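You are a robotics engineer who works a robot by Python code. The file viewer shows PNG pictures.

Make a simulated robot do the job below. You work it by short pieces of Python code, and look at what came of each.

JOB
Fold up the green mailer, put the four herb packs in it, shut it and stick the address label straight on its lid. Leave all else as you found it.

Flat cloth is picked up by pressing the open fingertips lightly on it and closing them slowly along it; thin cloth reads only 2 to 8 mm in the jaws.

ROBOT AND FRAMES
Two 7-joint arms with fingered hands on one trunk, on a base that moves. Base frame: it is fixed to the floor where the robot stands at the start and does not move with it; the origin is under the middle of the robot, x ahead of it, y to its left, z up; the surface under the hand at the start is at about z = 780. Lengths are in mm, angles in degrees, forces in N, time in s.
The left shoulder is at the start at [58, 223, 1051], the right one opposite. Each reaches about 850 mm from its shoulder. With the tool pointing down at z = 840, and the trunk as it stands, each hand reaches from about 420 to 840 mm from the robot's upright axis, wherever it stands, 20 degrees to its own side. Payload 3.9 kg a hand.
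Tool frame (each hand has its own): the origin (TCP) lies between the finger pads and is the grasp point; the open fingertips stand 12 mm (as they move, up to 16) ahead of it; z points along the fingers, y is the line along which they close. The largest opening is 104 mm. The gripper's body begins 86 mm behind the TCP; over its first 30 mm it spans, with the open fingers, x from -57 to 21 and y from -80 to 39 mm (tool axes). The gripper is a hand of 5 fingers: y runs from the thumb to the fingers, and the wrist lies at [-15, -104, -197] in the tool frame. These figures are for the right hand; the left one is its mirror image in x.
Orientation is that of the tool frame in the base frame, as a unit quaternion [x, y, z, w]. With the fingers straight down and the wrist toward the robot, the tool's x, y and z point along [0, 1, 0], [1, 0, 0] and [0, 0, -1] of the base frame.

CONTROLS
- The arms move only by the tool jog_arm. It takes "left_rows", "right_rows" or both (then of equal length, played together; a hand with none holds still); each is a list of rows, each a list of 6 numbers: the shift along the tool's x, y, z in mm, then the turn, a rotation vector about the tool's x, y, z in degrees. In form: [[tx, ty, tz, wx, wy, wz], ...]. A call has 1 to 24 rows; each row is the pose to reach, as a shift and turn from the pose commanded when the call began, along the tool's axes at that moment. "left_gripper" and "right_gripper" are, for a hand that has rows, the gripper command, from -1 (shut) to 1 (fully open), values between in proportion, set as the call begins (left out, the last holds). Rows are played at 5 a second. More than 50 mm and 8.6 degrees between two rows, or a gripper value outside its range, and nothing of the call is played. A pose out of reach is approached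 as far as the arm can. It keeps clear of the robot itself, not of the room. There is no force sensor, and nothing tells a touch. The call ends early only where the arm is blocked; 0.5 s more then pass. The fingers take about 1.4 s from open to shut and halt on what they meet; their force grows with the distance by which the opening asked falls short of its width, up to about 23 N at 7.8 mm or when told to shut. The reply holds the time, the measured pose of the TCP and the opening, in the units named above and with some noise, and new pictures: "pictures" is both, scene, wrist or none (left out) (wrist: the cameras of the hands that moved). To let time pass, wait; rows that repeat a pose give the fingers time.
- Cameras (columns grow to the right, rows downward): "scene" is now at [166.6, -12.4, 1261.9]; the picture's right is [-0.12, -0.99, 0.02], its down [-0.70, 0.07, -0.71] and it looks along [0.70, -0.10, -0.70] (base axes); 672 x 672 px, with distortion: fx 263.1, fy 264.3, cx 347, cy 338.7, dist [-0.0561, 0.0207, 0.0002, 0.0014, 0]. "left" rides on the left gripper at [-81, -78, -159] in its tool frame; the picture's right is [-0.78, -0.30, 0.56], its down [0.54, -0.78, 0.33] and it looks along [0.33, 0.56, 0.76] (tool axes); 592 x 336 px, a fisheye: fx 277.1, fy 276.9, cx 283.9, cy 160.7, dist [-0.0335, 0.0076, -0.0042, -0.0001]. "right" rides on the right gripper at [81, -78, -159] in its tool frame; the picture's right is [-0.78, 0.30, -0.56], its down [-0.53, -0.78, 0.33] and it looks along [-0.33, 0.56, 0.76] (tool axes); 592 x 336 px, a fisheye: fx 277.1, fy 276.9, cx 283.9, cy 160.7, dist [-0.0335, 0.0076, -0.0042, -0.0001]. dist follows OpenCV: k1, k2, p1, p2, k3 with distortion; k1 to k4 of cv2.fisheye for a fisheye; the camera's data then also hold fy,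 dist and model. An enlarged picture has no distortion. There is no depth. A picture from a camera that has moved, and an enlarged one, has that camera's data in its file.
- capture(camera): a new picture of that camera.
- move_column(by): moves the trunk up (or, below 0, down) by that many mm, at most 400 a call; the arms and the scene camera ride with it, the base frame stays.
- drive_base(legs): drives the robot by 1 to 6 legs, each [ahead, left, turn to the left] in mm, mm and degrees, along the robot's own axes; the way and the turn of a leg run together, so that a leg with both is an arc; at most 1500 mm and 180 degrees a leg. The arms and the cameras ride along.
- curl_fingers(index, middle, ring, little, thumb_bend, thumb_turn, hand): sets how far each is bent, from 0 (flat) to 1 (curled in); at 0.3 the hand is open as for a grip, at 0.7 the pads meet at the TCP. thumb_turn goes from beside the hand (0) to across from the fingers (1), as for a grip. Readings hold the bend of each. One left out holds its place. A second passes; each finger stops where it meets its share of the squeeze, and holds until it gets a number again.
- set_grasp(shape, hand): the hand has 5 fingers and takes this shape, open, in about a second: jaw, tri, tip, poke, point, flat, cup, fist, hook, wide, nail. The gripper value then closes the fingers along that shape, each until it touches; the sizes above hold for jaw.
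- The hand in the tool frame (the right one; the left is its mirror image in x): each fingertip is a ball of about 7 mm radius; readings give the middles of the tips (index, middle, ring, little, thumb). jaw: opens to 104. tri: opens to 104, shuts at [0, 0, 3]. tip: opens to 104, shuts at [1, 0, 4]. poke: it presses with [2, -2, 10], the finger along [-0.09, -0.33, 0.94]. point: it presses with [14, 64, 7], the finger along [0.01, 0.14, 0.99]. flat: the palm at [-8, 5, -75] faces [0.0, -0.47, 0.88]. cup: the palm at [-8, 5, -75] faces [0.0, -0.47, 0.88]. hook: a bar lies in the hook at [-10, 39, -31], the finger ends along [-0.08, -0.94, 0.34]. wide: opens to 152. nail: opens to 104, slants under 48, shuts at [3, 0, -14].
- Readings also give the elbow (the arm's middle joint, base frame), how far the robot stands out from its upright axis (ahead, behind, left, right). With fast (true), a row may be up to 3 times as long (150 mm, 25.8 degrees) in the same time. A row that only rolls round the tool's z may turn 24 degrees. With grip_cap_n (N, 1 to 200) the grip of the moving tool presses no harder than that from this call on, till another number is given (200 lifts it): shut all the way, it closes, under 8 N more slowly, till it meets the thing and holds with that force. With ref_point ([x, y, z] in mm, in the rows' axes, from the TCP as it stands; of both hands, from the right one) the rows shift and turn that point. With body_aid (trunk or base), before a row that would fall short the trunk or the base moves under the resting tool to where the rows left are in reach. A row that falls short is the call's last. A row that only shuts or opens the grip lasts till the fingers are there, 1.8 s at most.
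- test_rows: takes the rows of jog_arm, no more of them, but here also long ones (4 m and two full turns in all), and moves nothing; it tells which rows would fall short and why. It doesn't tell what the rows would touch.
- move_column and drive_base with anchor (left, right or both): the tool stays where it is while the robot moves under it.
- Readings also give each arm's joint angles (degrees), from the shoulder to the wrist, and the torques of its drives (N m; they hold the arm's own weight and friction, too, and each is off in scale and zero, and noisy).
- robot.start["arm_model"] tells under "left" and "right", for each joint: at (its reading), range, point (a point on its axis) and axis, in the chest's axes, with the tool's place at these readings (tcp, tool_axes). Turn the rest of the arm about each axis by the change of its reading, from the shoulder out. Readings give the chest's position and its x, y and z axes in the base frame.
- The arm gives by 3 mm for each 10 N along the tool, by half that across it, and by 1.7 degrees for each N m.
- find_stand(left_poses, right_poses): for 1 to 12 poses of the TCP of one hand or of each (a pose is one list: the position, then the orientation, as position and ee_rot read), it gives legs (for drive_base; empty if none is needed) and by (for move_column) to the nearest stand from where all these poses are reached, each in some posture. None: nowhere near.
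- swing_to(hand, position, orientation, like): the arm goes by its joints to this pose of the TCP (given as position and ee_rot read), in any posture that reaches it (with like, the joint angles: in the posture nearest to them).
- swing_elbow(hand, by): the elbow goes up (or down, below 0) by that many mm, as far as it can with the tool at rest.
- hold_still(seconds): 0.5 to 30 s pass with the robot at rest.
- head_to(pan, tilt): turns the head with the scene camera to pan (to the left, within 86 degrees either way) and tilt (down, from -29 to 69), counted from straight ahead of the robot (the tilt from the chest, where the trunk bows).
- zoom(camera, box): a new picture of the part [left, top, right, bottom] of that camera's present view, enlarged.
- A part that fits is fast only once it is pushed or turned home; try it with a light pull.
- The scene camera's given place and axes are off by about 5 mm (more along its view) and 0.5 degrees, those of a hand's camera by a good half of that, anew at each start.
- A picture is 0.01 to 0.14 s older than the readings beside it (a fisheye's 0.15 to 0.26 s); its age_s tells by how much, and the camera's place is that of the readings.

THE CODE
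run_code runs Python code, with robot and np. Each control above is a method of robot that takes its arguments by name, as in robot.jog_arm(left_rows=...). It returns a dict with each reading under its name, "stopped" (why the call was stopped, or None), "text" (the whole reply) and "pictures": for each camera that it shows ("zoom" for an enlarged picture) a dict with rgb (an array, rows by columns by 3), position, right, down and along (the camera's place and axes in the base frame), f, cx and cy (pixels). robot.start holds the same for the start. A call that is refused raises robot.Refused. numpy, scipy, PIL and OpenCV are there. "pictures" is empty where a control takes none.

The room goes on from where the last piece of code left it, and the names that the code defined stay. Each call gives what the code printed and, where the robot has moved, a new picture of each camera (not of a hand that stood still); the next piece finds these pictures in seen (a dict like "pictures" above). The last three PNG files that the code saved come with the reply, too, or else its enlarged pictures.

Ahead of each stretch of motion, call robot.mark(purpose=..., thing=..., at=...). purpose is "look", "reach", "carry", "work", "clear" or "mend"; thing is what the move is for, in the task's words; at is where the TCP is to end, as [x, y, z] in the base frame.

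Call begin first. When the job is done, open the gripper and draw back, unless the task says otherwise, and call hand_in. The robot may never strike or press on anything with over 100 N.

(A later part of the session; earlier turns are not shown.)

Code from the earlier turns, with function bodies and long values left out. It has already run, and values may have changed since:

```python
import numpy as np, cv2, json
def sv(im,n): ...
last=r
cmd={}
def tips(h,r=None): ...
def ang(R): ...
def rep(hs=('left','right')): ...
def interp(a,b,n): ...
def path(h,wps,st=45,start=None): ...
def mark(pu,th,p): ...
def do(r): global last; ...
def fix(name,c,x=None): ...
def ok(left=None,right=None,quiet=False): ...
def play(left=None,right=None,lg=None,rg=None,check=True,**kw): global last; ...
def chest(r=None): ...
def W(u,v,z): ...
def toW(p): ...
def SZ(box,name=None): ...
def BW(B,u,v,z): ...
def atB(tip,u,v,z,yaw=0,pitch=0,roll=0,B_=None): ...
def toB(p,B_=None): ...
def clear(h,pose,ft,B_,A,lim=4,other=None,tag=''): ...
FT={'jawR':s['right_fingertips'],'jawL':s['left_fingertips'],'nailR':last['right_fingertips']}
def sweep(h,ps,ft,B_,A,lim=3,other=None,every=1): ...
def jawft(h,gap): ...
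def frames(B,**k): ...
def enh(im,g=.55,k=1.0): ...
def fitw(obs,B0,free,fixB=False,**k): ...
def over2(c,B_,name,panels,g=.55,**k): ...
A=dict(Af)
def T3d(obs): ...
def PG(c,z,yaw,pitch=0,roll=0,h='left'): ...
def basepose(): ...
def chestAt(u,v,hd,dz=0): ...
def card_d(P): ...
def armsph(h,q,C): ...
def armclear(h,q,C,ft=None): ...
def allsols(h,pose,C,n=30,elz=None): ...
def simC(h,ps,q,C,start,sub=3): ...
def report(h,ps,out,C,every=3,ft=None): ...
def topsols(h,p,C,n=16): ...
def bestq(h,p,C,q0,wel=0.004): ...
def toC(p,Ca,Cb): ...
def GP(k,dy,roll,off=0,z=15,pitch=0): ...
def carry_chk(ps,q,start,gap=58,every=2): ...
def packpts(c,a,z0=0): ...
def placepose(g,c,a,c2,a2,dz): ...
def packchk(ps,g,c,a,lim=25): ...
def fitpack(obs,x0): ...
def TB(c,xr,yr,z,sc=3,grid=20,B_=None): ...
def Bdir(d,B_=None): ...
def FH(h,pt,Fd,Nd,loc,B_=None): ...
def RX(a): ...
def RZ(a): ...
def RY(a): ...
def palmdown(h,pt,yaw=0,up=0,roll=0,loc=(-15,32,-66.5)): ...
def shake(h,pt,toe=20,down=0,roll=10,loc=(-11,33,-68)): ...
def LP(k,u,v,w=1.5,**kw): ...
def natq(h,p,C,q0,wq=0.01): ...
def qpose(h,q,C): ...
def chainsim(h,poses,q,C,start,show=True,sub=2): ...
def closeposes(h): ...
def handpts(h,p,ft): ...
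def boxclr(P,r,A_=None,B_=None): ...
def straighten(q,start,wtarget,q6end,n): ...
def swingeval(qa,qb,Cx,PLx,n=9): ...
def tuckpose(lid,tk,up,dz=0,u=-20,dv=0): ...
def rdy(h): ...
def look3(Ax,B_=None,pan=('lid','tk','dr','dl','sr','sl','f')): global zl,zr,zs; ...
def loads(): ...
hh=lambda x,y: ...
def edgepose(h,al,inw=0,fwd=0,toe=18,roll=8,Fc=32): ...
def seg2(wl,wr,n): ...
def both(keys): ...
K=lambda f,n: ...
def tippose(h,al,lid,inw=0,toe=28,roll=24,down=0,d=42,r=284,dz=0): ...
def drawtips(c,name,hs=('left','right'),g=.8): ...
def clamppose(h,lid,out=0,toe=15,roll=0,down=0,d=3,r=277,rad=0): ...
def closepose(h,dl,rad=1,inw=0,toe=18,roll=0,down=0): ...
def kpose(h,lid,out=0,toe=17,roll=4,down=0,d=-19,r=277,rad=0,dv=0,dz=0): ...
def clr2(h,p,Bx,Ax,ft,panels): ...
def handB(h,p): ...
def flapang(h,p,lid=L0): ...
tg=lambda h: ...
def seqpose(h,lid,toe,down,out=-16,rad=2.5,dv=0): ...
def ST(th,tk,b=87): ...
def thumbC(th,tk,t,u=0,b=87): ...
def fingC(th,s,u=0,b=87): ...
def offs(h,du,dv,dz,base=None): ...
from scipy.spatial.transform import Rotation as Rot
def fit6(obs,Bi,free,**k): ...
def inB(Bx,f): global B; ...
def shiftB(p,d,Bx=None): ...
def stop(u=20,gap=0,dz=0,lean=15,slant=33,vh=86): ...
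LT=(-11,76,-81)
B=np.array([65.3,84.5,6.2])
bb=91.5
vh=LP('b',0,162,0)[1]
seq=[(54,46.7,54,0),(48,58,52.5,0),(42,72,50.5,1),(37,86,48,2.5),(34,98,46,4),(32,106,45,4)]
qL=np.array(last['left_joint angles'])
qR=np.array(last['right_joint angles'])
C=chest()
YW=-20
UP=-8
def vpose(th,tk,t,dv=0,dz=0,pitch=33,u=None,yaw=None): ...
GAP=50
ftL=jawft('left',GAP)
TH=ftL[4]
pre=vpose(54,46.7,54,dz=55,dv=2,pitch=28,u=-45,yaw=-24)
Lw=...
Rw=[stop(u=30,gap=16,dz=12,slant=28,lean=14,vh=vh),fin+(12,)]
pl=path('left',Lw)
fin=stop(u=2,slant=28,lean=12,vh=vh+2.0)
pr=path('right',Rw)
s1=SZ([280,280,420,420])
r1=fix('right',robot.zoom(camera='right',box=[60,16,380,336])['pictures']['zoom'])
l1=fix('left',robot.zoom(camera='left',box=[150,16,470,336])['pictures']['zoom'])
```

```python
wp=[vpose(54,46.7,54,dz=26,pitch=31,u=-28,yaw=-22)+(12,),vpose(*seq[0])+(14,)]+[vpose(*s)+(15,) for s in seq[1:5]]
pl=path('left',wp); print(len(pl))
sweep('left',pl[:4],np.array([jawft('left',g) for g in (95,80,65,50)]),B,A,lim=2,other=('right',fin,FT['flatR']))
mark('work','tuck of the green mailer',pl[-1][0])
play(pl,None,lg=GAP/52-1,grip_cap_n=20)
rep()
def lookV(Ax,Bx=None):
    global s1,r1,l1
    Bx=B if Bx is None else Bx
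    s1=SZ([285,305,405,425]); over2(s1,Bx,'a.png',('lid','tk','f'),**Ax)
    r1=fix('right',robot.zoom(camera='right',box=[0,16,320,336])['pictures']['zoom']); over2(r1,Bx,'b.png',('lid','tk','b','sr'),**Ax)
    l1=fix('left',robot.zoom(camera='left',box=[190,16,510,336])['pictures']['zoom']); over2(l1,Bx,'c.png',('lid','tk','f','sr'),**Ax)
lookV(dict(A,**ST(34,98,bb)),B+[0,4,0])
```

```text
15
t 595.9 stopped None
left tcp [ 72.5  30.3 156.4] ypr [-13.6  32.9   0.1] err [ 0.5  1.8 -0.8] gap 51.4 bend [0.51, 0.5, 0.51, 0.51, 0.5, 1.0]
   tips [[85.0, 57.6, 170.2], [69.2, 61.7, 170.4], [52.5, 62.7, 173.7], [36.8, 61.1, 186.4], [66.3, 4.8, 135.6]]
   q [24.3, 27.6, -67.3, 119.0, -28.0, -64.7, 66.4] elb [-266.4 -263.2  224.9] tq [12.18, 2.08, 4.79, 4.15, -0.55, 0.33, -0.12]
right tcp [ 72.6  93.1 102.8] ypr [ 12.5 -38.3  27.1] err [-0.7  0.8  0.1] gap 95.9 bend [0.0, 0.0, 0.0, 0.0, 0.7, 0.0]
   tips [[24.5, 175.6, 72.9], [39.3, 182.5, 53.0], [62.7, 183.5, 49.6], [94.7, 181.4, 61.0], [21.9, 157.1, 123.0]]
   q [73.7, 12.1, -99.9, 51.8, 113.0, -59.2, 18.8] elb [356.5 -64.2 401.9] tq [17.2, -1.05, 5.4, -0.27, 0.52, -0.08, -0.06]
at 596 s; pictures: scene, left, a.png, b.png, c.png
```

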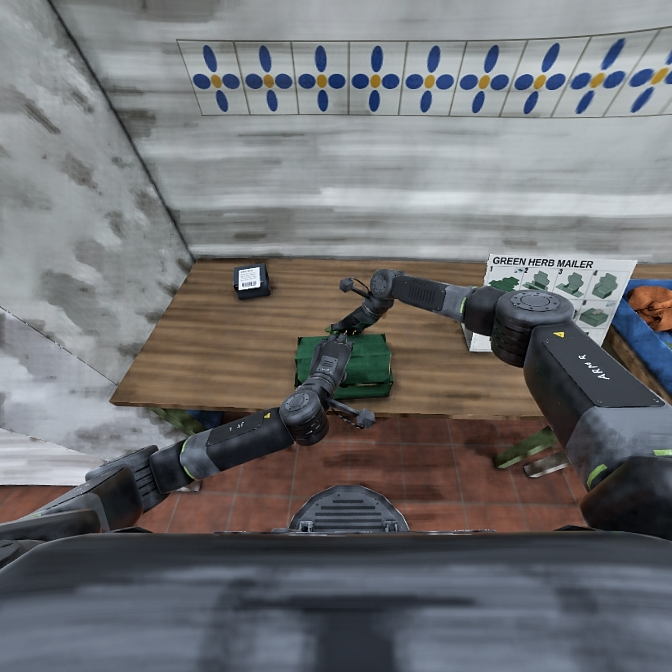

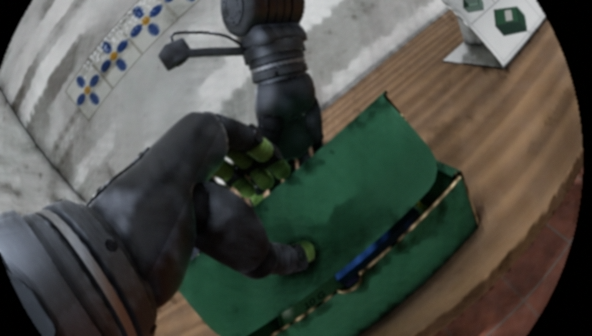

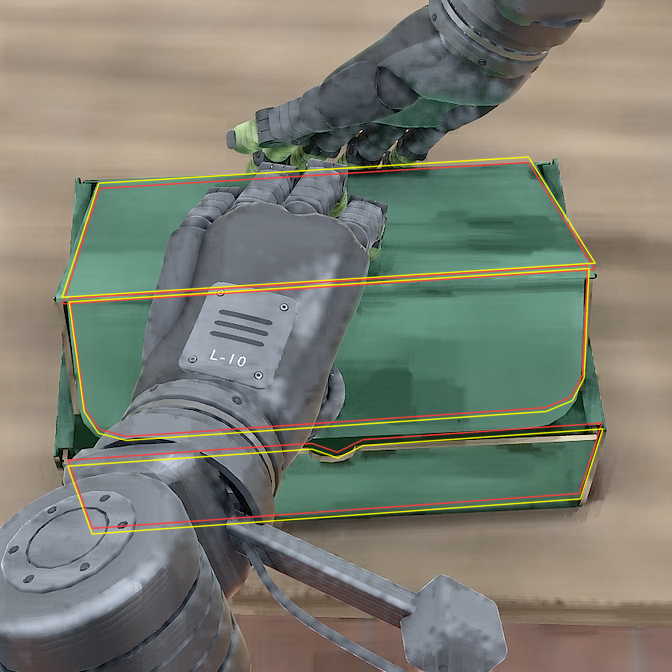

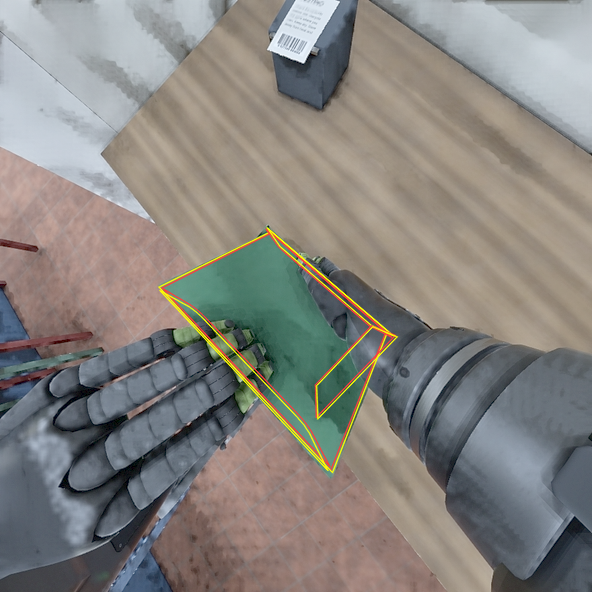

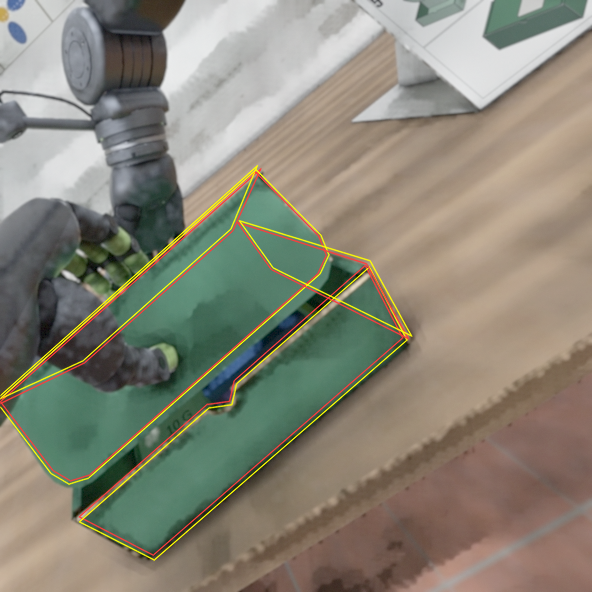

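```python
s1=SZ([285,305,405,425]); sv(enh(s1['rgb'],.6),'a.png')
l1=fix('left',robot.zoom(camera='left',box=[290,70,500,280])['pictures']['zoom']); sv(enh(l1['rgb'],.5),'b.png')
```

```text
at 596 s; pictures: a.png, b.png
```

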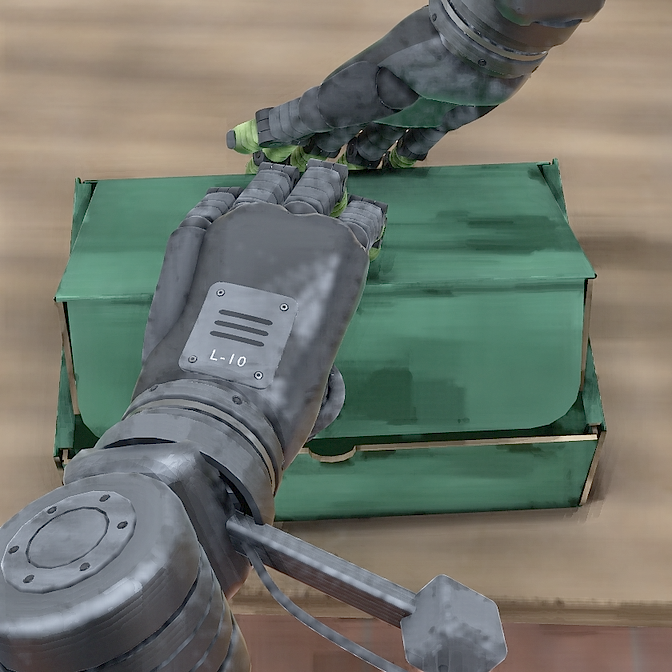

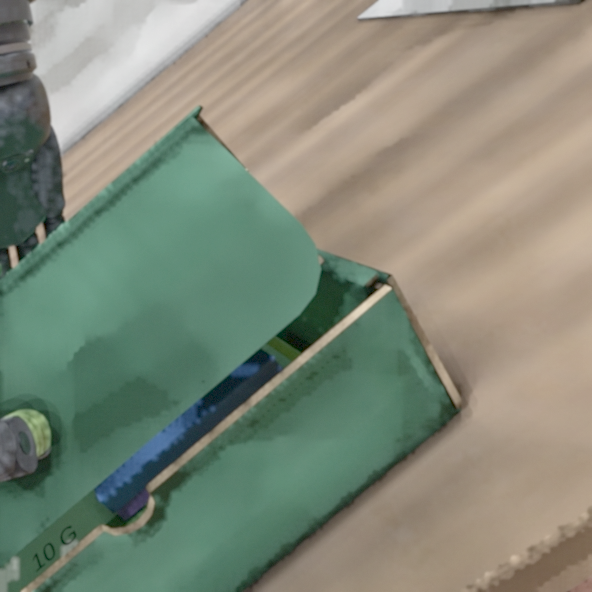

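```python
obs=[(s1,'f',126,-81.5,0,(581,505)),(s1,'f',126,-162.5,1.5,(598,437)),(s1,'f',-12,-162.5,1.5,(311,450)),(s1,'f',12,-162.5,1.5,(355,448)),
(s1,'lid',-119,323,0,(54,299)),(s1,'lid',119,323,0,(597,276)),(s1,'tk',96,397,0,(536,427)),(s1,'b',126,162,0,(556,160)),(s1,'b',-126,162,0,(77,179)),
(l1,'f',126,-81.5,0,(458,410)),(l1,'f',126,-162.5,1.5,(389,288)),(l1,'f',12,-162.5,1.5,(148,490)),(l1,'f',-12,-162.5,1.5,(102,528)),(l1,'lid',119,323,0,(200,107)),(l1,'tk',96,397,0,(299,314))]
Bn,An=fitw(obs,B,['lid','tk','b','f'],**dict(A,**ST(33,100,bb)))
print('theta',180-An['b']-An['lid'],'tip',LP('tk',0,397,0,**An).round(1),'wall top inner',LP('f',0,-162.5,3,**An).round(1))
over2(s1,Bn,'a.png',('lid','tk','f'),**An); over2(l1,Bn,'b.png',('lid','tk','f'),**An)
F=frames(Bn,**An); T=tips('left')
for n,i in (('lid',0),('lid',1),('tk',4)): print(n,((T[i]-F[n][:3,3])@F[n][:3,:3]).round(1))
```

```text
B [64.  87.9  4.7] {'lid': 57.2, 'tk': 97.6, 'b': 90.5, 'f': 86.3} res mm [3.5 0.7 3.2 0.1 1.8 0.5 2.5 4.4 2.6 1.3 1.9 1.1 1.  1.8 3.9]
theta 32.3 tip [  0.  -87.6 101.4] wall top inner [  0.  -85.2  82.4]
lid [ 18.4 304.4 -12.8]
lid [  3.  300.  -15.9]
tk [ -4.5 364.  -10.2]
at 596 s; pictures: a.png, b.png
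```

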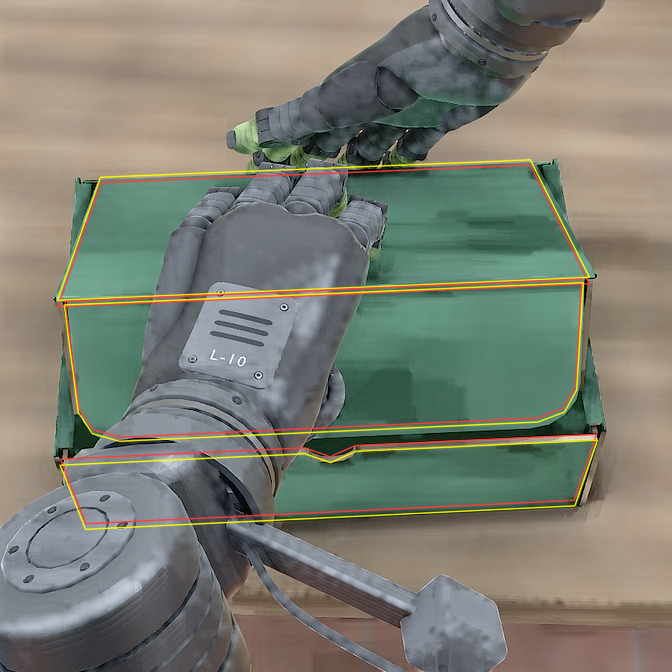

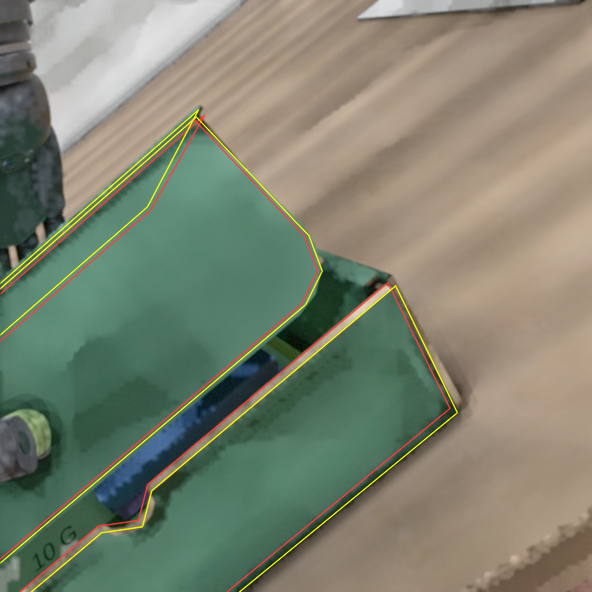

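```python
B=Bn.copy(); A.update(An); bb=An['b']
th0,tk0,t0=32.3,97.6,41
thW0=cmd['left'][0]+cmd['left'][1]@TH   # commanded thumb centre
R0=cmd['left'][1]
def vinc(th,tk,t,dv,gap,dp=0):
    d=thumbC(th,tk,t,0,bb)-thumbC(th0,tk0,t0,0,bb)+[0,dv,0]
    ax=Bdir([1,0,0]); R=Rot.from_rotvec(ax*np.radians(dp)).as_matrix()@R0
    return (thW0+Bdir(d)-R@jawft('left',gap)[4],R)
G2=42
p1=vinc(30.5,108,40,1.5,G2)
pl=interp(cmd['left'],p1,4)
mark('work','tuck of the green mailer',p1[0])
play(pl,None,lg=G2/52-1)
rep()
s1=SZ([285,305,405,425]); over2(s1,B,'a.png',('lid','tk','f'),**dict(A,**ST(30.5,108,bb)))
l1=fix('left',robot.zoom(camera='left',box=[290,70,500,280])['pictures']['zoom']); over2(l1,B,'b.png',('lid','tk','f'),**dict(A,**ST(30.5,108,bb)))
```

```text
t 597.3 stopped None
left tcp [ 72.5  32.5 146. ] ypr [-13.6  32.8   0.1] err [ 1.9  0.5 -0.9] gap 39.7 bend [0.56, 0.55, 0.58, 0.58, 0.55, 1.0]
   tips [[83.5, 54.4, 157.2], [67.8, 58.7, 158.3], [50.7, 58.4, 158.1], [34.0, 56.4, 170.8], [70.3, 12.3, 131.2]]
   q [23.8, 27.6, -67.3, 117.4, -28.7, -63.0, 67.4] elb [-268.4 -263.5  223.6] tq [11.58, 1.88, 5.07, 4.11, -0.53, 0.08, -0.2]
right tcp [ 73.4  93.6 103.2] ypr [ 12.4 -38.1  27.2] err [0.2 1.2 0.5] gap 0.0 bend [0.0, 0.0, 0.0, 0.02, 0.7, 0.0]
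   tips [[25.3, 178.5, 73.3], [40.3, 183.2, 53.6], [63.6, 186.1, 51.5], [95.7, 181.9, 61.5], [23.0, 157.7, 123.6]]
   q [73.7, 12.2, -99.9, 51.8, 113.0, -59.0, 18.9] elb [360.4 -61.8 401.5] tq [17.0, -0.63, 4.97, 0.62, 0.42, -0.24, -0.03]
at 598 s; pictures: scene, right, left, a.png, b.png
```

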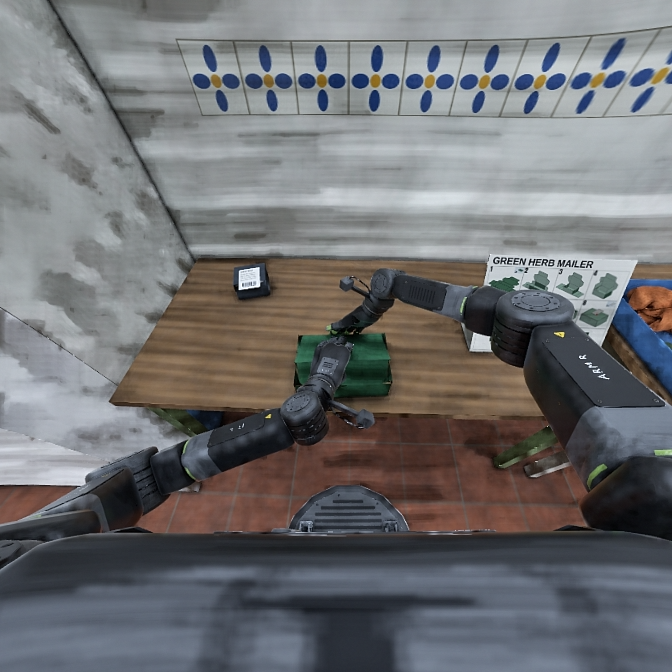

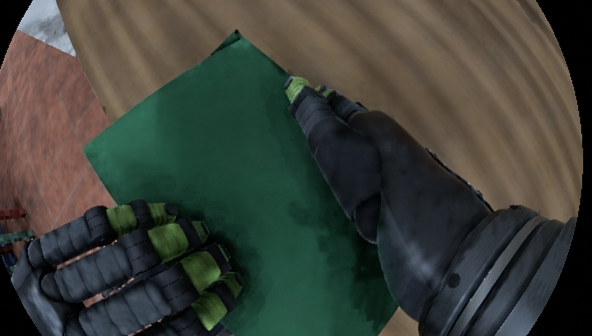

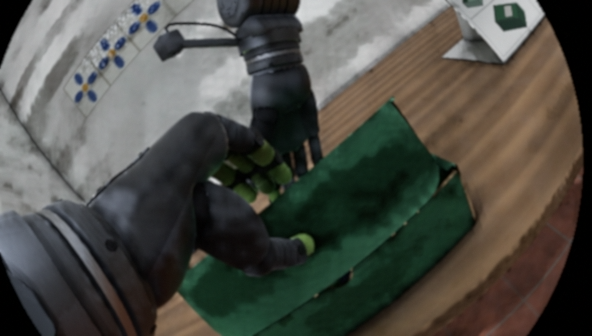

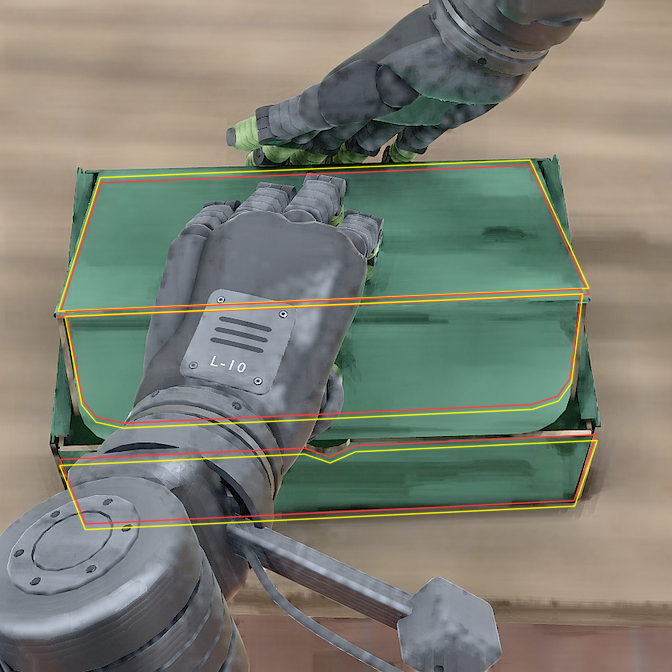

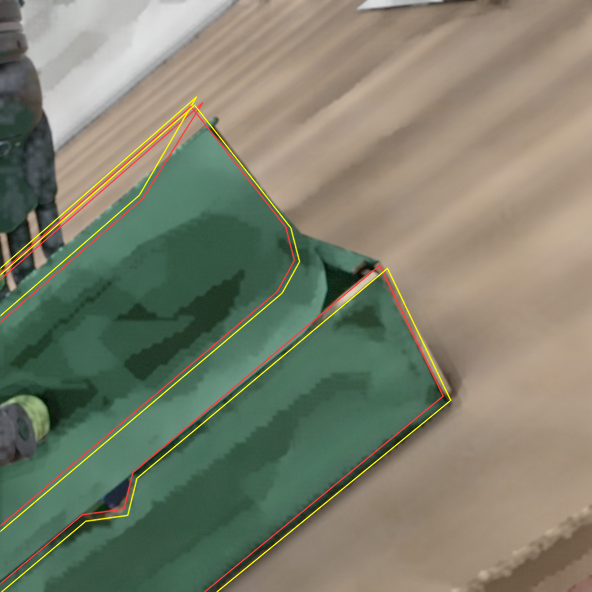

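```python
s1=SZ([285,305,405,425]); sv(enh(s1['rgb'],.6),'a.png')
l1=fix('left',robot.zoom(camera='left',box=[290,70,500,280])['pictures']['zoom']); sv(enh(l1['rgb'],.5),'b.png')
s2=SZ([335,345,400,410]); sv(enh(s2['rgb'],.5),'c.png')
```

```text
at 598 s; pictures: a.png, b.png, c.png
```

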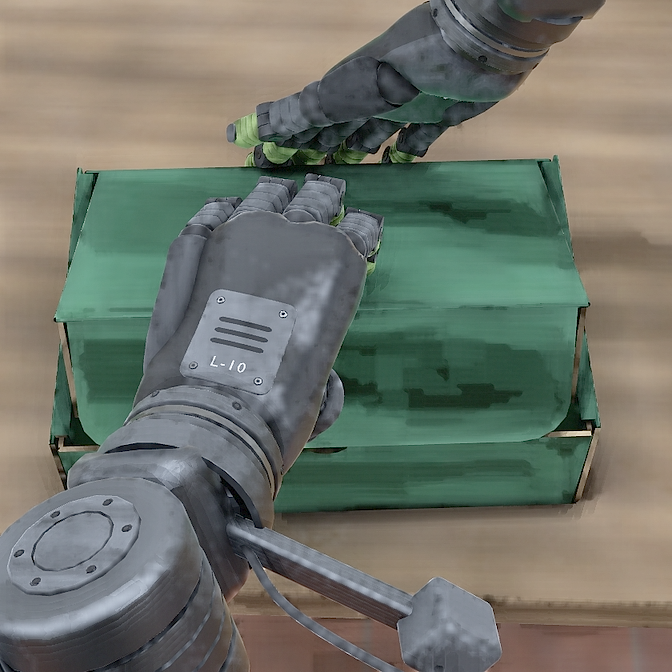

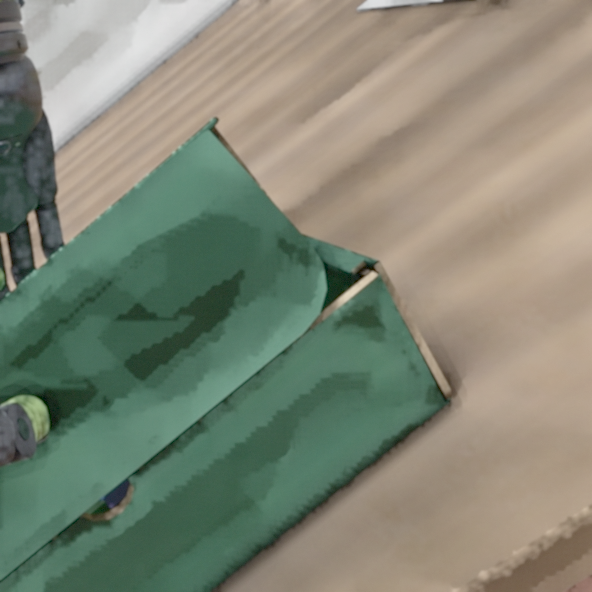

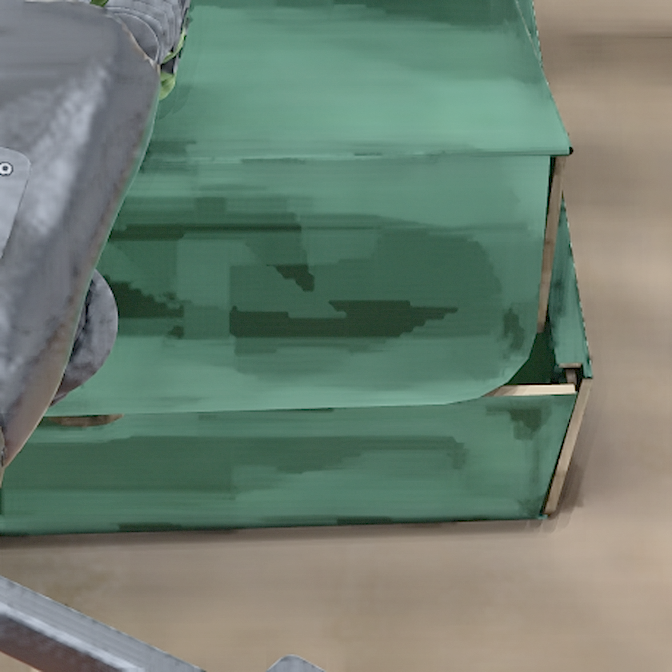

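```python
obs=[(s1,'f',126,-81.5,0,(575,502)),(s1,'f',126,-162.5,1.5,(591,433)),(s1,'f',-126,-162.5,1.5,(63,449)),
(s1,'lid',-119,323,0,(54,320)),(s1,'lid',119,323,0,(590,305)),(s1,'tk',96,397,0,(530,439)),(s1,'lid',119,162,0,(540,160)),(s1,'lid',-119,162,0,(98,171)),
(s2,'f',126,-81.5,0,(546,517)),(s2,'f',126,-162.5,1.5,(576,389)),(s2,'lid',119,323,0,(572,152)),(s2,'tk',96,397,0,(458,402)),(s2,'tk',113,323,0,(551,156)),
(l1,'f',126,-81.5,0,(447,402)),(l1,'f',126,-162.5,1.5,(376,274)),(l1,'f',0,-151,1.5,(116,513)),(l1,'lid',119,323,0,(215,119)),(l1,'tk',96,397,0,(305,332))]
Bn,An=fitw(obs,B,['lid','tk','b','f'],**dict(A,**ST(28,102,bb)))
print('theta',180-An['b']-An['lid'],'tip',LP('tk',0,397,0,**An).round(1),'wall top inner',LP('f',0,-162.5,3,**An).round(1))
over2(s1,Bn,'a.png',('lid','tk','f'),**An); over2(l1,Bn,'b.png',('lid','tk','f'),**An)
F=frames(Bn,**An); T=tips('left')
for n,i in (('lid',0),('lid',1),('lid',2),('tk',4)): print(n,((T[i]-F[n][:3,3])@F[n][:3,:3]).round(1))
print(last['left_joint torques'],last['right_joint torques'])
l2=fix('left',robot.zoom(camera='left',box=[250,200,360,310])['pictures']['zoom']); sv(enh(l2['rgb'],.45),'c.png')
```

```text
B [63.5 91.5  3.5] {'lid': 62.7, 'tk': 96.9, 'b': 90.3, 'f': 86.8} res mm [2.5 0.9 3.2 1.4 0.3 0.1 1.2 1.3 2.6 0.9 0.6 1.  1.7 1.6 2.3 2.6 2.2 4.8]
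theta 27.0 tip [  0.  -89.2  86.1] wall top inner [  0.  -84.5  82.5]
lid [ 17.7 302.5 -11.3]
lid [  2.3 298.3 -14.7]
lid [-14.8 297.5 -14.9]
tk [  1.9 351.3  -6.3]
[11.58, 1.88, 5.07, 4.11, -0.53, 0.08, -0.2] [17.0, -0.63, 4.97, 0.62, 0.42, -0.24, -0.03]
at 598 s; pictures: a.png, b.png, c.png
```

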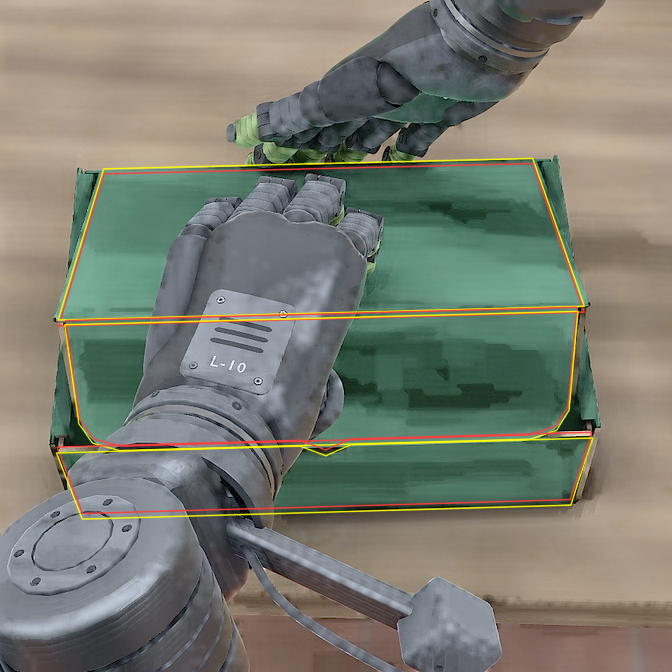

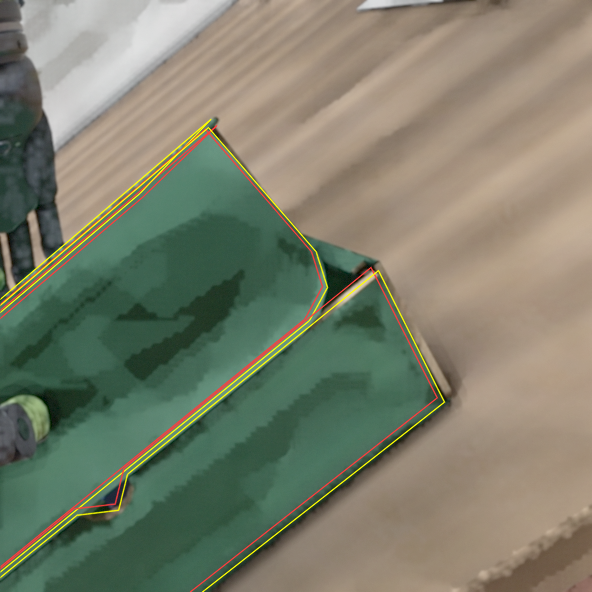

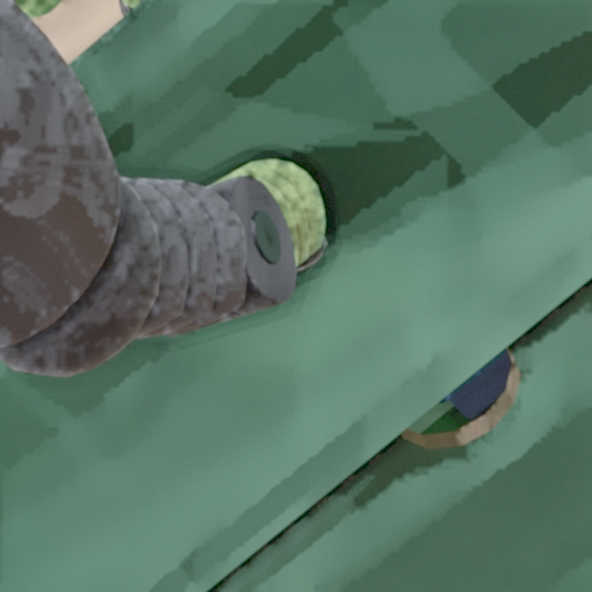

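```python
B=Bn.copy(); A.update(An); bb=An['b']
def vrel(d,gap,gap0,dp=0,base=None):
    p=base or cmd['left']; c=p[0]+p[1]@jawft('left',gap0)[4]+Bdir(np.array(d,float))
    R=Rot.from_rotvec(Bdir([1,0,0])*np.radians(dp)).as_matrix()@p[1]
    return (c-R@jawft('left',gap)[4],R)
G3=47
pa=vrel((0,3,6.5),G3,G2); pb=vrel((0,3+7.5,6.5-2),G3,G2)
pl=interp(cmd['left'],pa,2)+interp(pa,pb,3)
mark('work','tuck of the green mailer',pb[0])
play(pl,None,lg=G3/52-1)
rep()
s1=SZ([285,305,405,425]); sv(enh(s1['rgb'],.6),'a.png')
l1=fix('left',robot.zoom(camera='left',box=[290,70,500,280])['pictures']['zoom']); sv(enh(l1['rgb'],.5),'b.png')
s2=SZ([335,345,400,410]); sv(enh(s2['rgb'],.5),'c.png')
```

```text
t 599.4 stopped None
left tcp [ 72.2  43.4 153.3] ypr [-13.5  32.7   0.1] err [ 1.7 -1.1  0.5] gap 47.5 bend [0.52, 0.52, 0.52, 0.52, 0.51, 1.0]
   tips [[84.2, 69.4, 166.7], [68.4, 73.8, 167.1], [51.8, 75.6, 169.9], [35.4, 74.7, 182.0], [65.1, 19.9, 134.0]]
   q [25.9, 27.6, -67.2, 116.7, -26.4, -63.1, 67.2] elb [-268.7 -254.7  227.4] tq [13.85, 2.01, 5.58, 4.19, -0.76, 0.3, -0.12]
right tcp [ 73.3  94.  103.1] ypr [ 12.3 -38.4  27.2] err [0.  1.7 0.4] gap 0.0 bend [0.0, 0.0, 0.0, 0.0, 0.7, 0.0]
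   tips [[24.7, 186.4, 75.8], [39.4, 184.6, 53.7], [63.5, 186.3, 51.0], [95.5, 183.4, 62.1], [22.8, 158.3, 123.2]]
   q [73.7, 12.1, -99.8, 51.6, 113.1, -59.2, 18.8] elb [358.8 -60.7 399.8] tq [16.46, -1.66, 4.46, 0.28, 0.55, -0.4, 0.01]
at 600 s; pictures: scene, left, a.png, b.png, c.png
```

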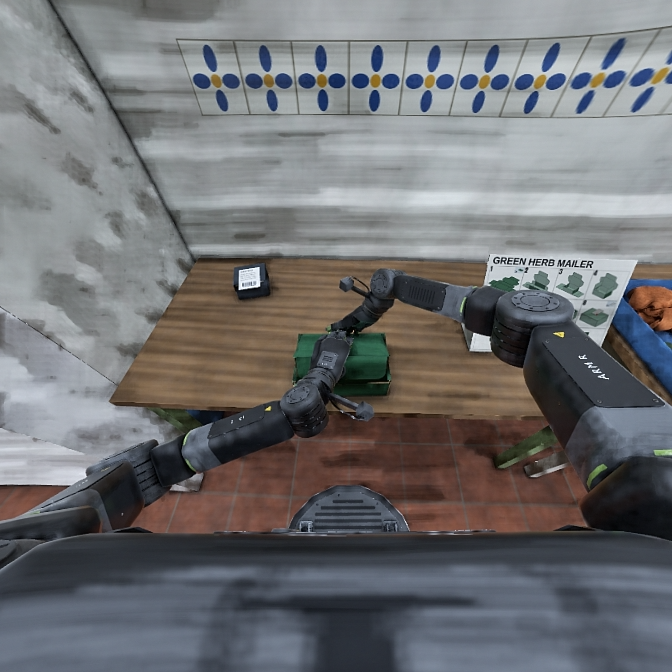

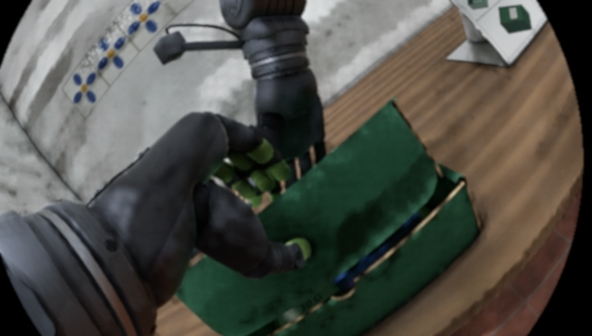

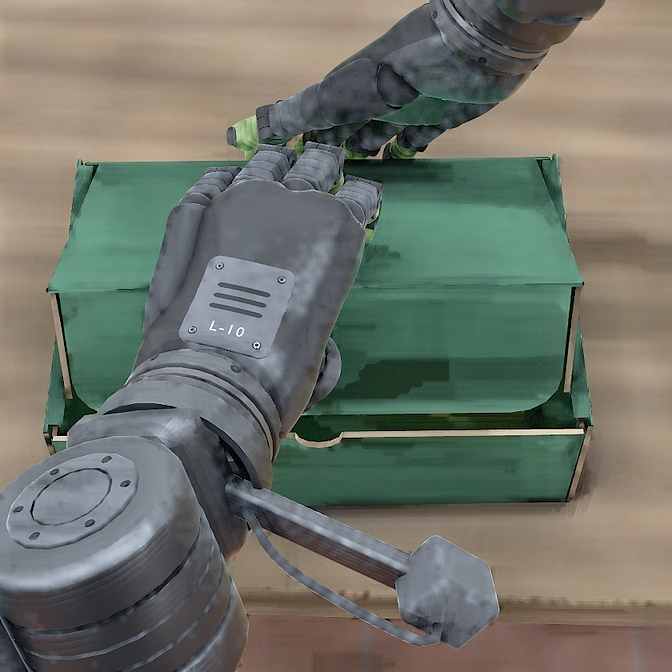

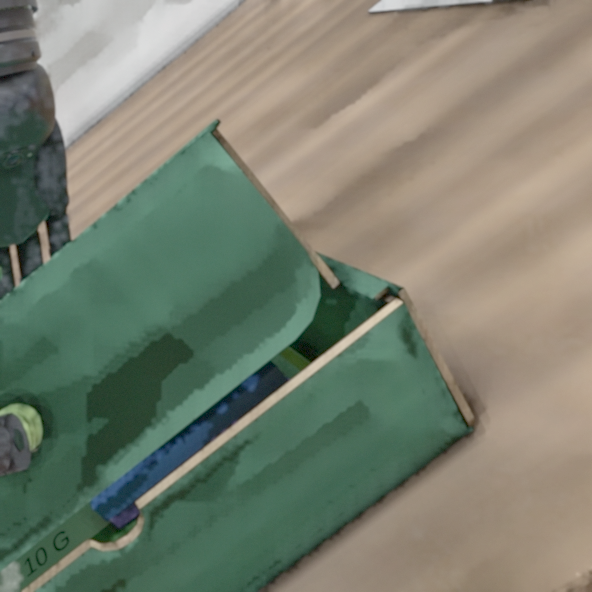

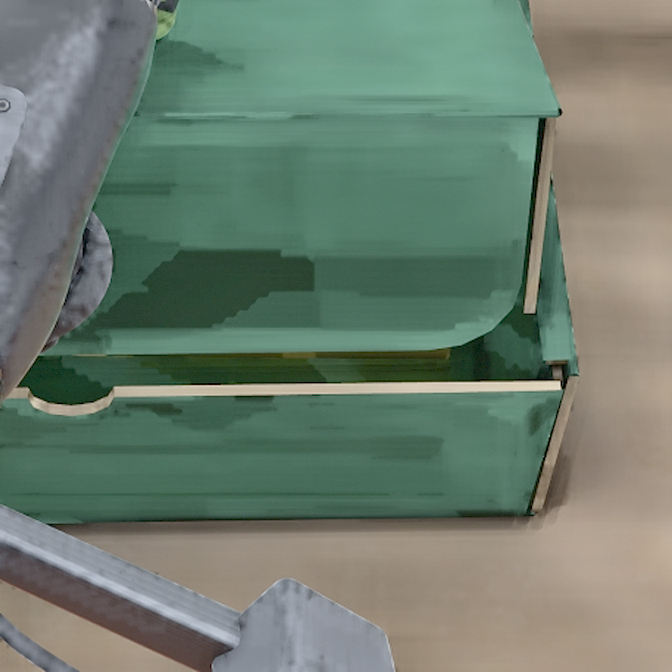

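```python
obs=[(s1,'f',126,-81.5,0,(567,501)),(s1,'f',126,-162.5,1.5,(583,431)),(s1,'f',-126,-162.5,1.5,(53,438)),(s1,'f',12,-162.5,1.5,(342,434)),
(s1,'lid',-119,323,0,(48,290)),(s1,'lid',119,323,0,(584,284)),(s1,'tk',96,397,0,(520,411)),(s1,'lid',119,162,0,(538,158)),(s1,'lid',-119,162,0,(96,163)),
(s2,'f',126,-81.5,0,(534,514)),(s2,'f',126,-162.5,1.5,(560,385)),(s2,'lid',119,323,0,(562,114)),(s2,'tk',96,397,0,(443,349)),(s2,'tk',113,323,0,(539,118)),(s2,'f',12,-162.5,1.5,(114,392)),
(l1,'f',126,-81.5,0,(469,430)),(l1,'f',126,-162.5,1.5,(400,300)),(l1,'f',12,-162.5,1.5,(137,506)),(l1,'f',-12,-162.5,1.5,(89,541)),(l1,'lid',119,323,0,(217,121)),(l1,'tk',96,397,0,(298,335))]
Bn,An=fitw(obs,B,['lid','tk','b','f'],**dict(A,**ST(30,106,bb)))
print('theta',180-An['b']-An['lid'],'tip',LP('tk',0,397,0,**An).round(1),'wall top inner',LP('f',0,-162.5,3,**An).round(1))
over2(s1,Bn,'a.png',('lid','tk','f'),**An); over2(l1,Bn,'b.png',('lid','tk','f'),**An)
F=frames(Bn,**An); T=tips('left')
for n,i in (('lid',0),('lid',1),('lid',2),('tk',4)): print(n,((T[i]-F[n][:3,3])@F[n][:3,:3]).round(1))
```

```text
B [61.  93.8  2.5] {'lid': 59.2, 'tk': 104.8, 'b': 90.4, 'f': 87.0} res mm [2.1 0.8 1.8 0.7 2.5 0.3 0.5 0.9 1.1 3.  0.8 0.2 0.7 1.5 0.4 1.4 1.6 2.5 1.4 2.2 4.3]
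theta 30.39999999999999 tip [  0.  -79.3  92.6] wall top inner [  0.  -84.2  82.5]
lid [ 22.2 296.6 -17.8]
lid [  6.6 292.4 -20.7]
lid [-10.  291.6 -24.4]
tk [  0.8 355.7  -6.1]
at 600 s; pictures: a.png, b.png
```

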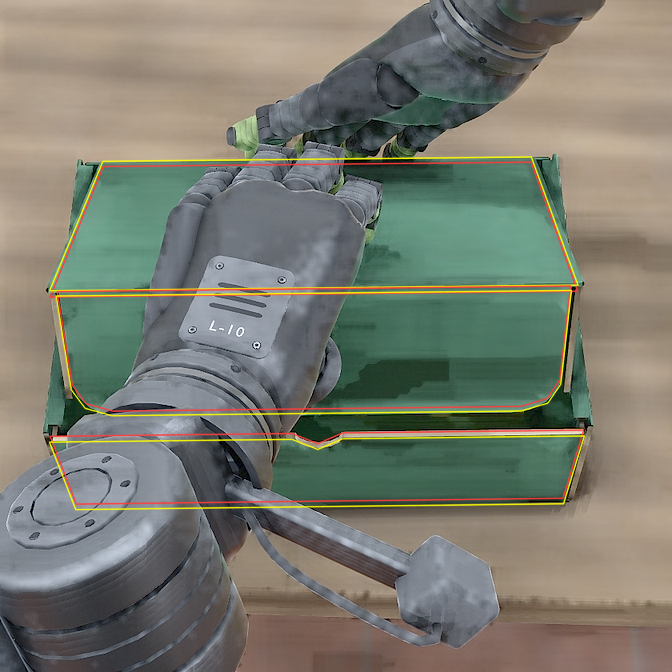

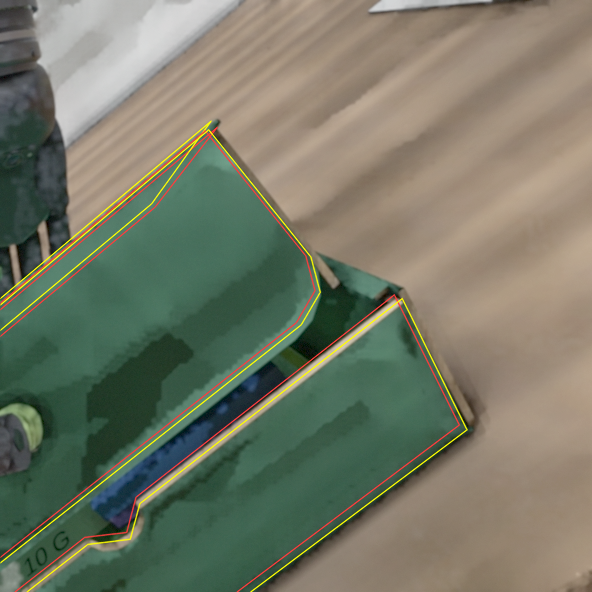

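```python
B=Bn.copy(); A.update(An); bb=An['b']
c0=thumbC(30.4,104.8,33,0,bb); base=cmd['left']
ps=[vrel(thumbC(th,tk,t,0,bb)-c0+[0,dv,0],G3,G3,dp,base) for th,tk,t,dv,dp in [(29.5,106,33,0.8,0),(28,106.5,33.5,1,0),(26.5,106.5,34,1,0),(25,106,34.5,1,0.5),(23.5,105.5,35,1,1)]]
mark('work','tuck of the green mailer',ps[-1][0])
play(ps,None)
rep()
s1=SZ([285,305,405,425]); sv(enh(s1['rgb'],.6),'a.png')
l1=fix('left',robot.zoom(camera='left',box=[270,70,500,300])['pictures']['zoom']); sv(enh(l1['rgb'],.5),'b.png')
```

```text
t 601.0 stopped None
left tcp [ 71.8  40.7 130.4] ypr [-13.6  33.6   0.6] err [ 1.1  0.6 -1.4] gap 47.0 bend [0.52, 0.52, 0.52, 0.52, 0.54, 1.0]
   tips [[84.0, 66.4, 144.2], [68.2, 70.8, 144.8], [51.6, 72.6, 147.7], [35.3, 71.5, 159.8], [66.1, 17.3, 109.7]]
   q [23.4, 27.3, -67.8, 114.0, -31.3, -60.2, 69.6] elb [-269.  -269.6  220.2] tq [12.55, 0.36, 5.25, 4.23, -0.64, 0.43, -0.06]
right tcp [ 72.5  96.1 102.5] ypr [ 12.3 -38.   27.1] err [-0.7  3.8 -0.2] gap 96.2 bend [0.0, 0.0, 0.0, 0.0, 0.7, 0.0]
   tips [[25.2, 179.2, 73.5], [39.2, 186.8, 52.0], [63.0, 188.6, 50.4], [94.5, 186.1, 60.1], [22.2, 160.3, 122.9]]
   q [73.8, 12.1, -99.8, 51.6, 113.0, -59.1, 18.9] elb [355.8 -62.1 400.7] tq [15.1, -1.76, 4.27, 1.46, 0.83, -0.99, -0.08]
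at 601 s; pictures: scene, right, left, a.png, b.png
```

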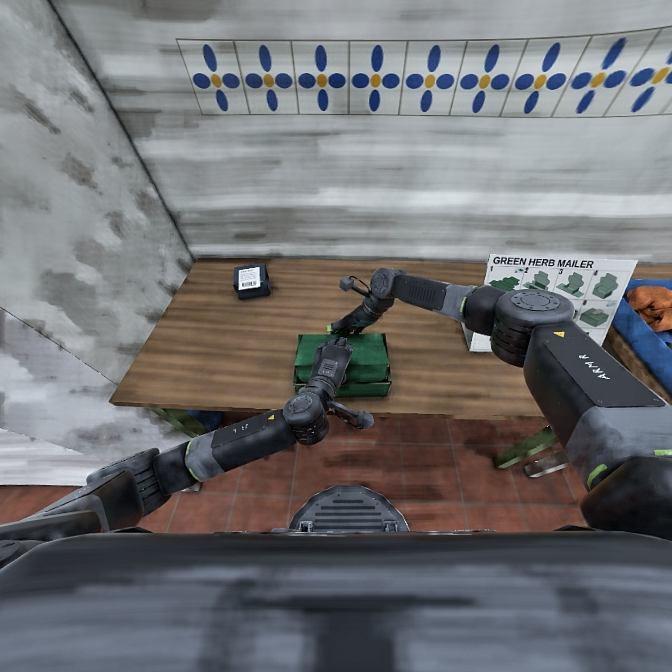

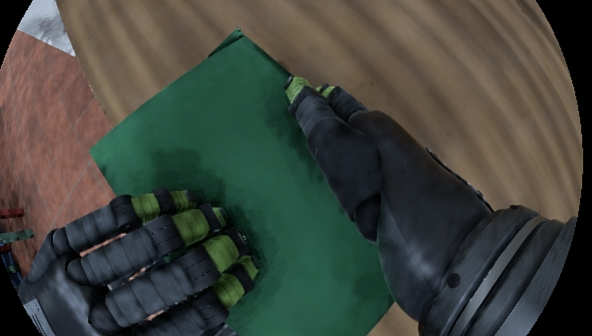

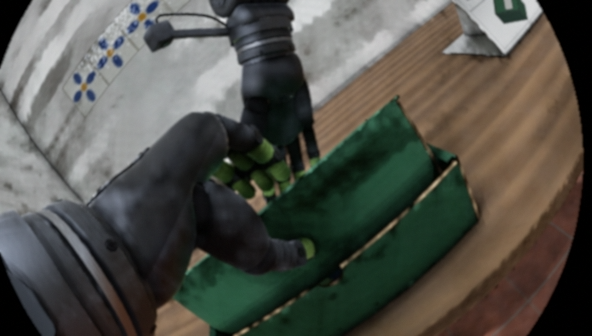

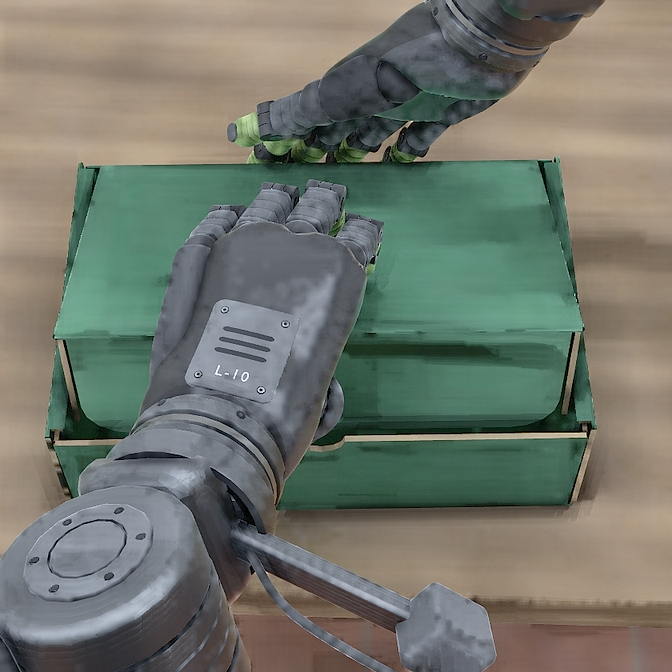

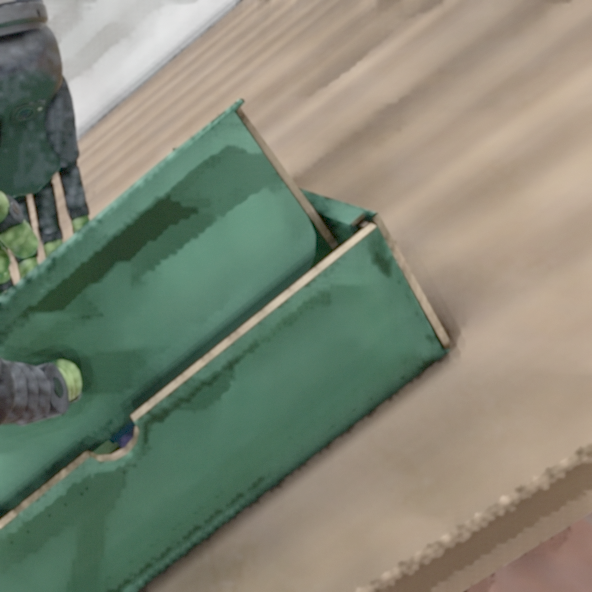

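```python
base=cmd['left']; ftn=jawft('left',G3)
def irel(pt,dp):
    R=Rot.from_rotvec(Bdir([1,0,0])*np.radians(dp)).as_matrix()@base[1]
    return (W(*BW(B,*pt))-R@ftn[0],R)
i0=toB(toW(base[0]+base[1]@ftn[0]))[0]; print(i0, toB(tips('left')[0])[0])
u0=i0[0]
keys=[(i0+[0,-1.5,-5],0),(i0+[0,-3,-10],0),(i0+[0,-7,-12.5],-7),(i0+[0,-12,-16],-14),(i0+[0,-17,-25],-20),([u0,i0[1]-22,i0[2]-38],-24),([u0,-56,97],-26),([u0,-57,90],-26),([u0,-57,86.5],-26)]
ps=[irel(np.array(k[0],float),k[1]) for k in keys]
for p in ps:
    T=np.array([toB(toW(p[0]+p[1]@f))[0] for f in ftn]); print(T[[0,1,2,4]].round().tolist(),round(ang(p[1])[1]))
print(ok(ps,None))
```

```text
[ 21.1 -28.5 143.1] [ 21.8 -28.4 144.2]
[[21.0, -30.0, 138.0], [5.0, -25.0, 138.0], [-11.0, -22.0, 141.0], [1.0, -77.0, 105.0]] 34
[[21.0, -31.0, 133.0], [5.0, -26.0, 133.0], [-11.0, -23.0, 136.0], [1.0, -79.0, 100.0]] 34
[[21.0, -35.0, 131.0], [5.0, -30.0, 130.0], [-11.0, -27.0, 133.0], [1.0, -86.0, 103.0]] 27
[[21.0, -40.0, 127.0], [5.0, -35.0, 126.0], [-11.0, -32.0, 128.0], [1.0, -94.0, 106.0]] 21
[[21.0, -45.0, 118.0], [5.0, -41.0, 116.0], [-11.0, -37.0, 118.0], [1.0, -101.0, 103.0]] 15
[[21.0, -50.0, 105.0], [5.0, -46.0, 103.0], [-11.0, -42.0, 105.0], [1.0, -107.0, 94.0]] 11
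[[21.0, -56.0, 97.0], [5.0, -51.0, 95.0], [-11.0, -47.0, 96.0], [1.0, -113.0, 88.0]] 9
[[21.0, -57.0, 90.0], [5.0, -52.0, 88.0], [-11.0, -48.0, 89.0], [1.0, -114.0, 81.0]] 9
[[21.0, -57.0, 86.0], [5.0, -52.0, 84.0], [-11.0, -48.0, 86.0], [1.0, -114.0, 77.0]] 9
True
at 601 s; pictures: scene
```

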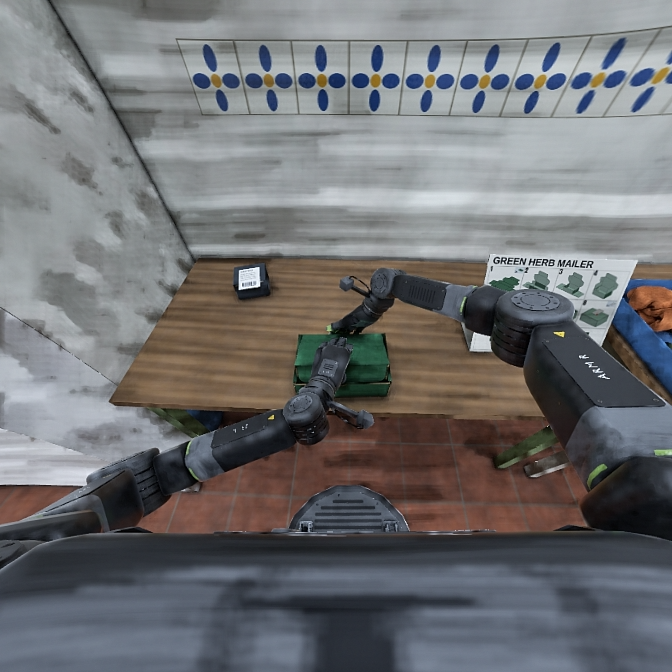

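```python
ps[-1]=irel(np.array([u0,-57,87.5]),-26)
mark('work','lid of the green mailer',ps[-1][0])
play(ps,None)
rep()
s1=SZ([285,305,405,425]); sv(enh(s1['rgb'],.6),'a.png')
l1=fix('left',robot.zoom(camera='left',box=[220,36,520,336])['pictures']['zoom']); sv(enh(l1['rgb'],.5),'b.png')
r1=fix('right',robot.zoom(camera='right',box=[60,0,396,336])['pictures']['zoom']); sv(enh(r1['rgb'],.5),'c.png')
```

```text
t 603.1 stopped None
left tcp [72.3 10.8 89.7] ypr [-12.4   9.1  -6.7] err [0.2 1.6 1.2] gap 47.0 bend [0.52, 0.52, 0.52, 0.52, 0.52, 1.0]
   tips [[84.6, 39.1, 91.3], [68.1, 43.2, 90.6], [51.8, 47.0, 91.0], [35.2, 51.1, 102.1], [66.0, -18.4, 81.8]]
   q [28.5, 26.7, -65.3, 113.0, 1.5, -68.5, 61.8] elb [-262.6 -243.2  232.1] tq [9.6, 0.87, 3.19, 3.71, 0.1, 0.15, 0.02]
right tcp [ 71.9  93.3 103. ] ypr [ 12.3 -38.8  27.2] err [-1.3  0.9  0.3] gap 0.0 bend [0.0, 0.0, 0.0, 0.0, 0.7, 0.0]
   tips [[24.5, 175.0, 71.3], [38.2, 183.3, 51.5], [62.0, 185.1, 49.9], [93.3, 180.3, 61.7], [21.3, 157.5, 122.7]]
   q [73.6, 12.1, -99.8, 51.7, 113.2, -59.4, 18.8] elb [356.6 -61.8 399.2] tq [17.67, -0.9, 5.27, -0.77, 0.33, 0.33, -0.06]
at 603 s; pictures: scene, right, left, a.png, b.png, c.png
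```

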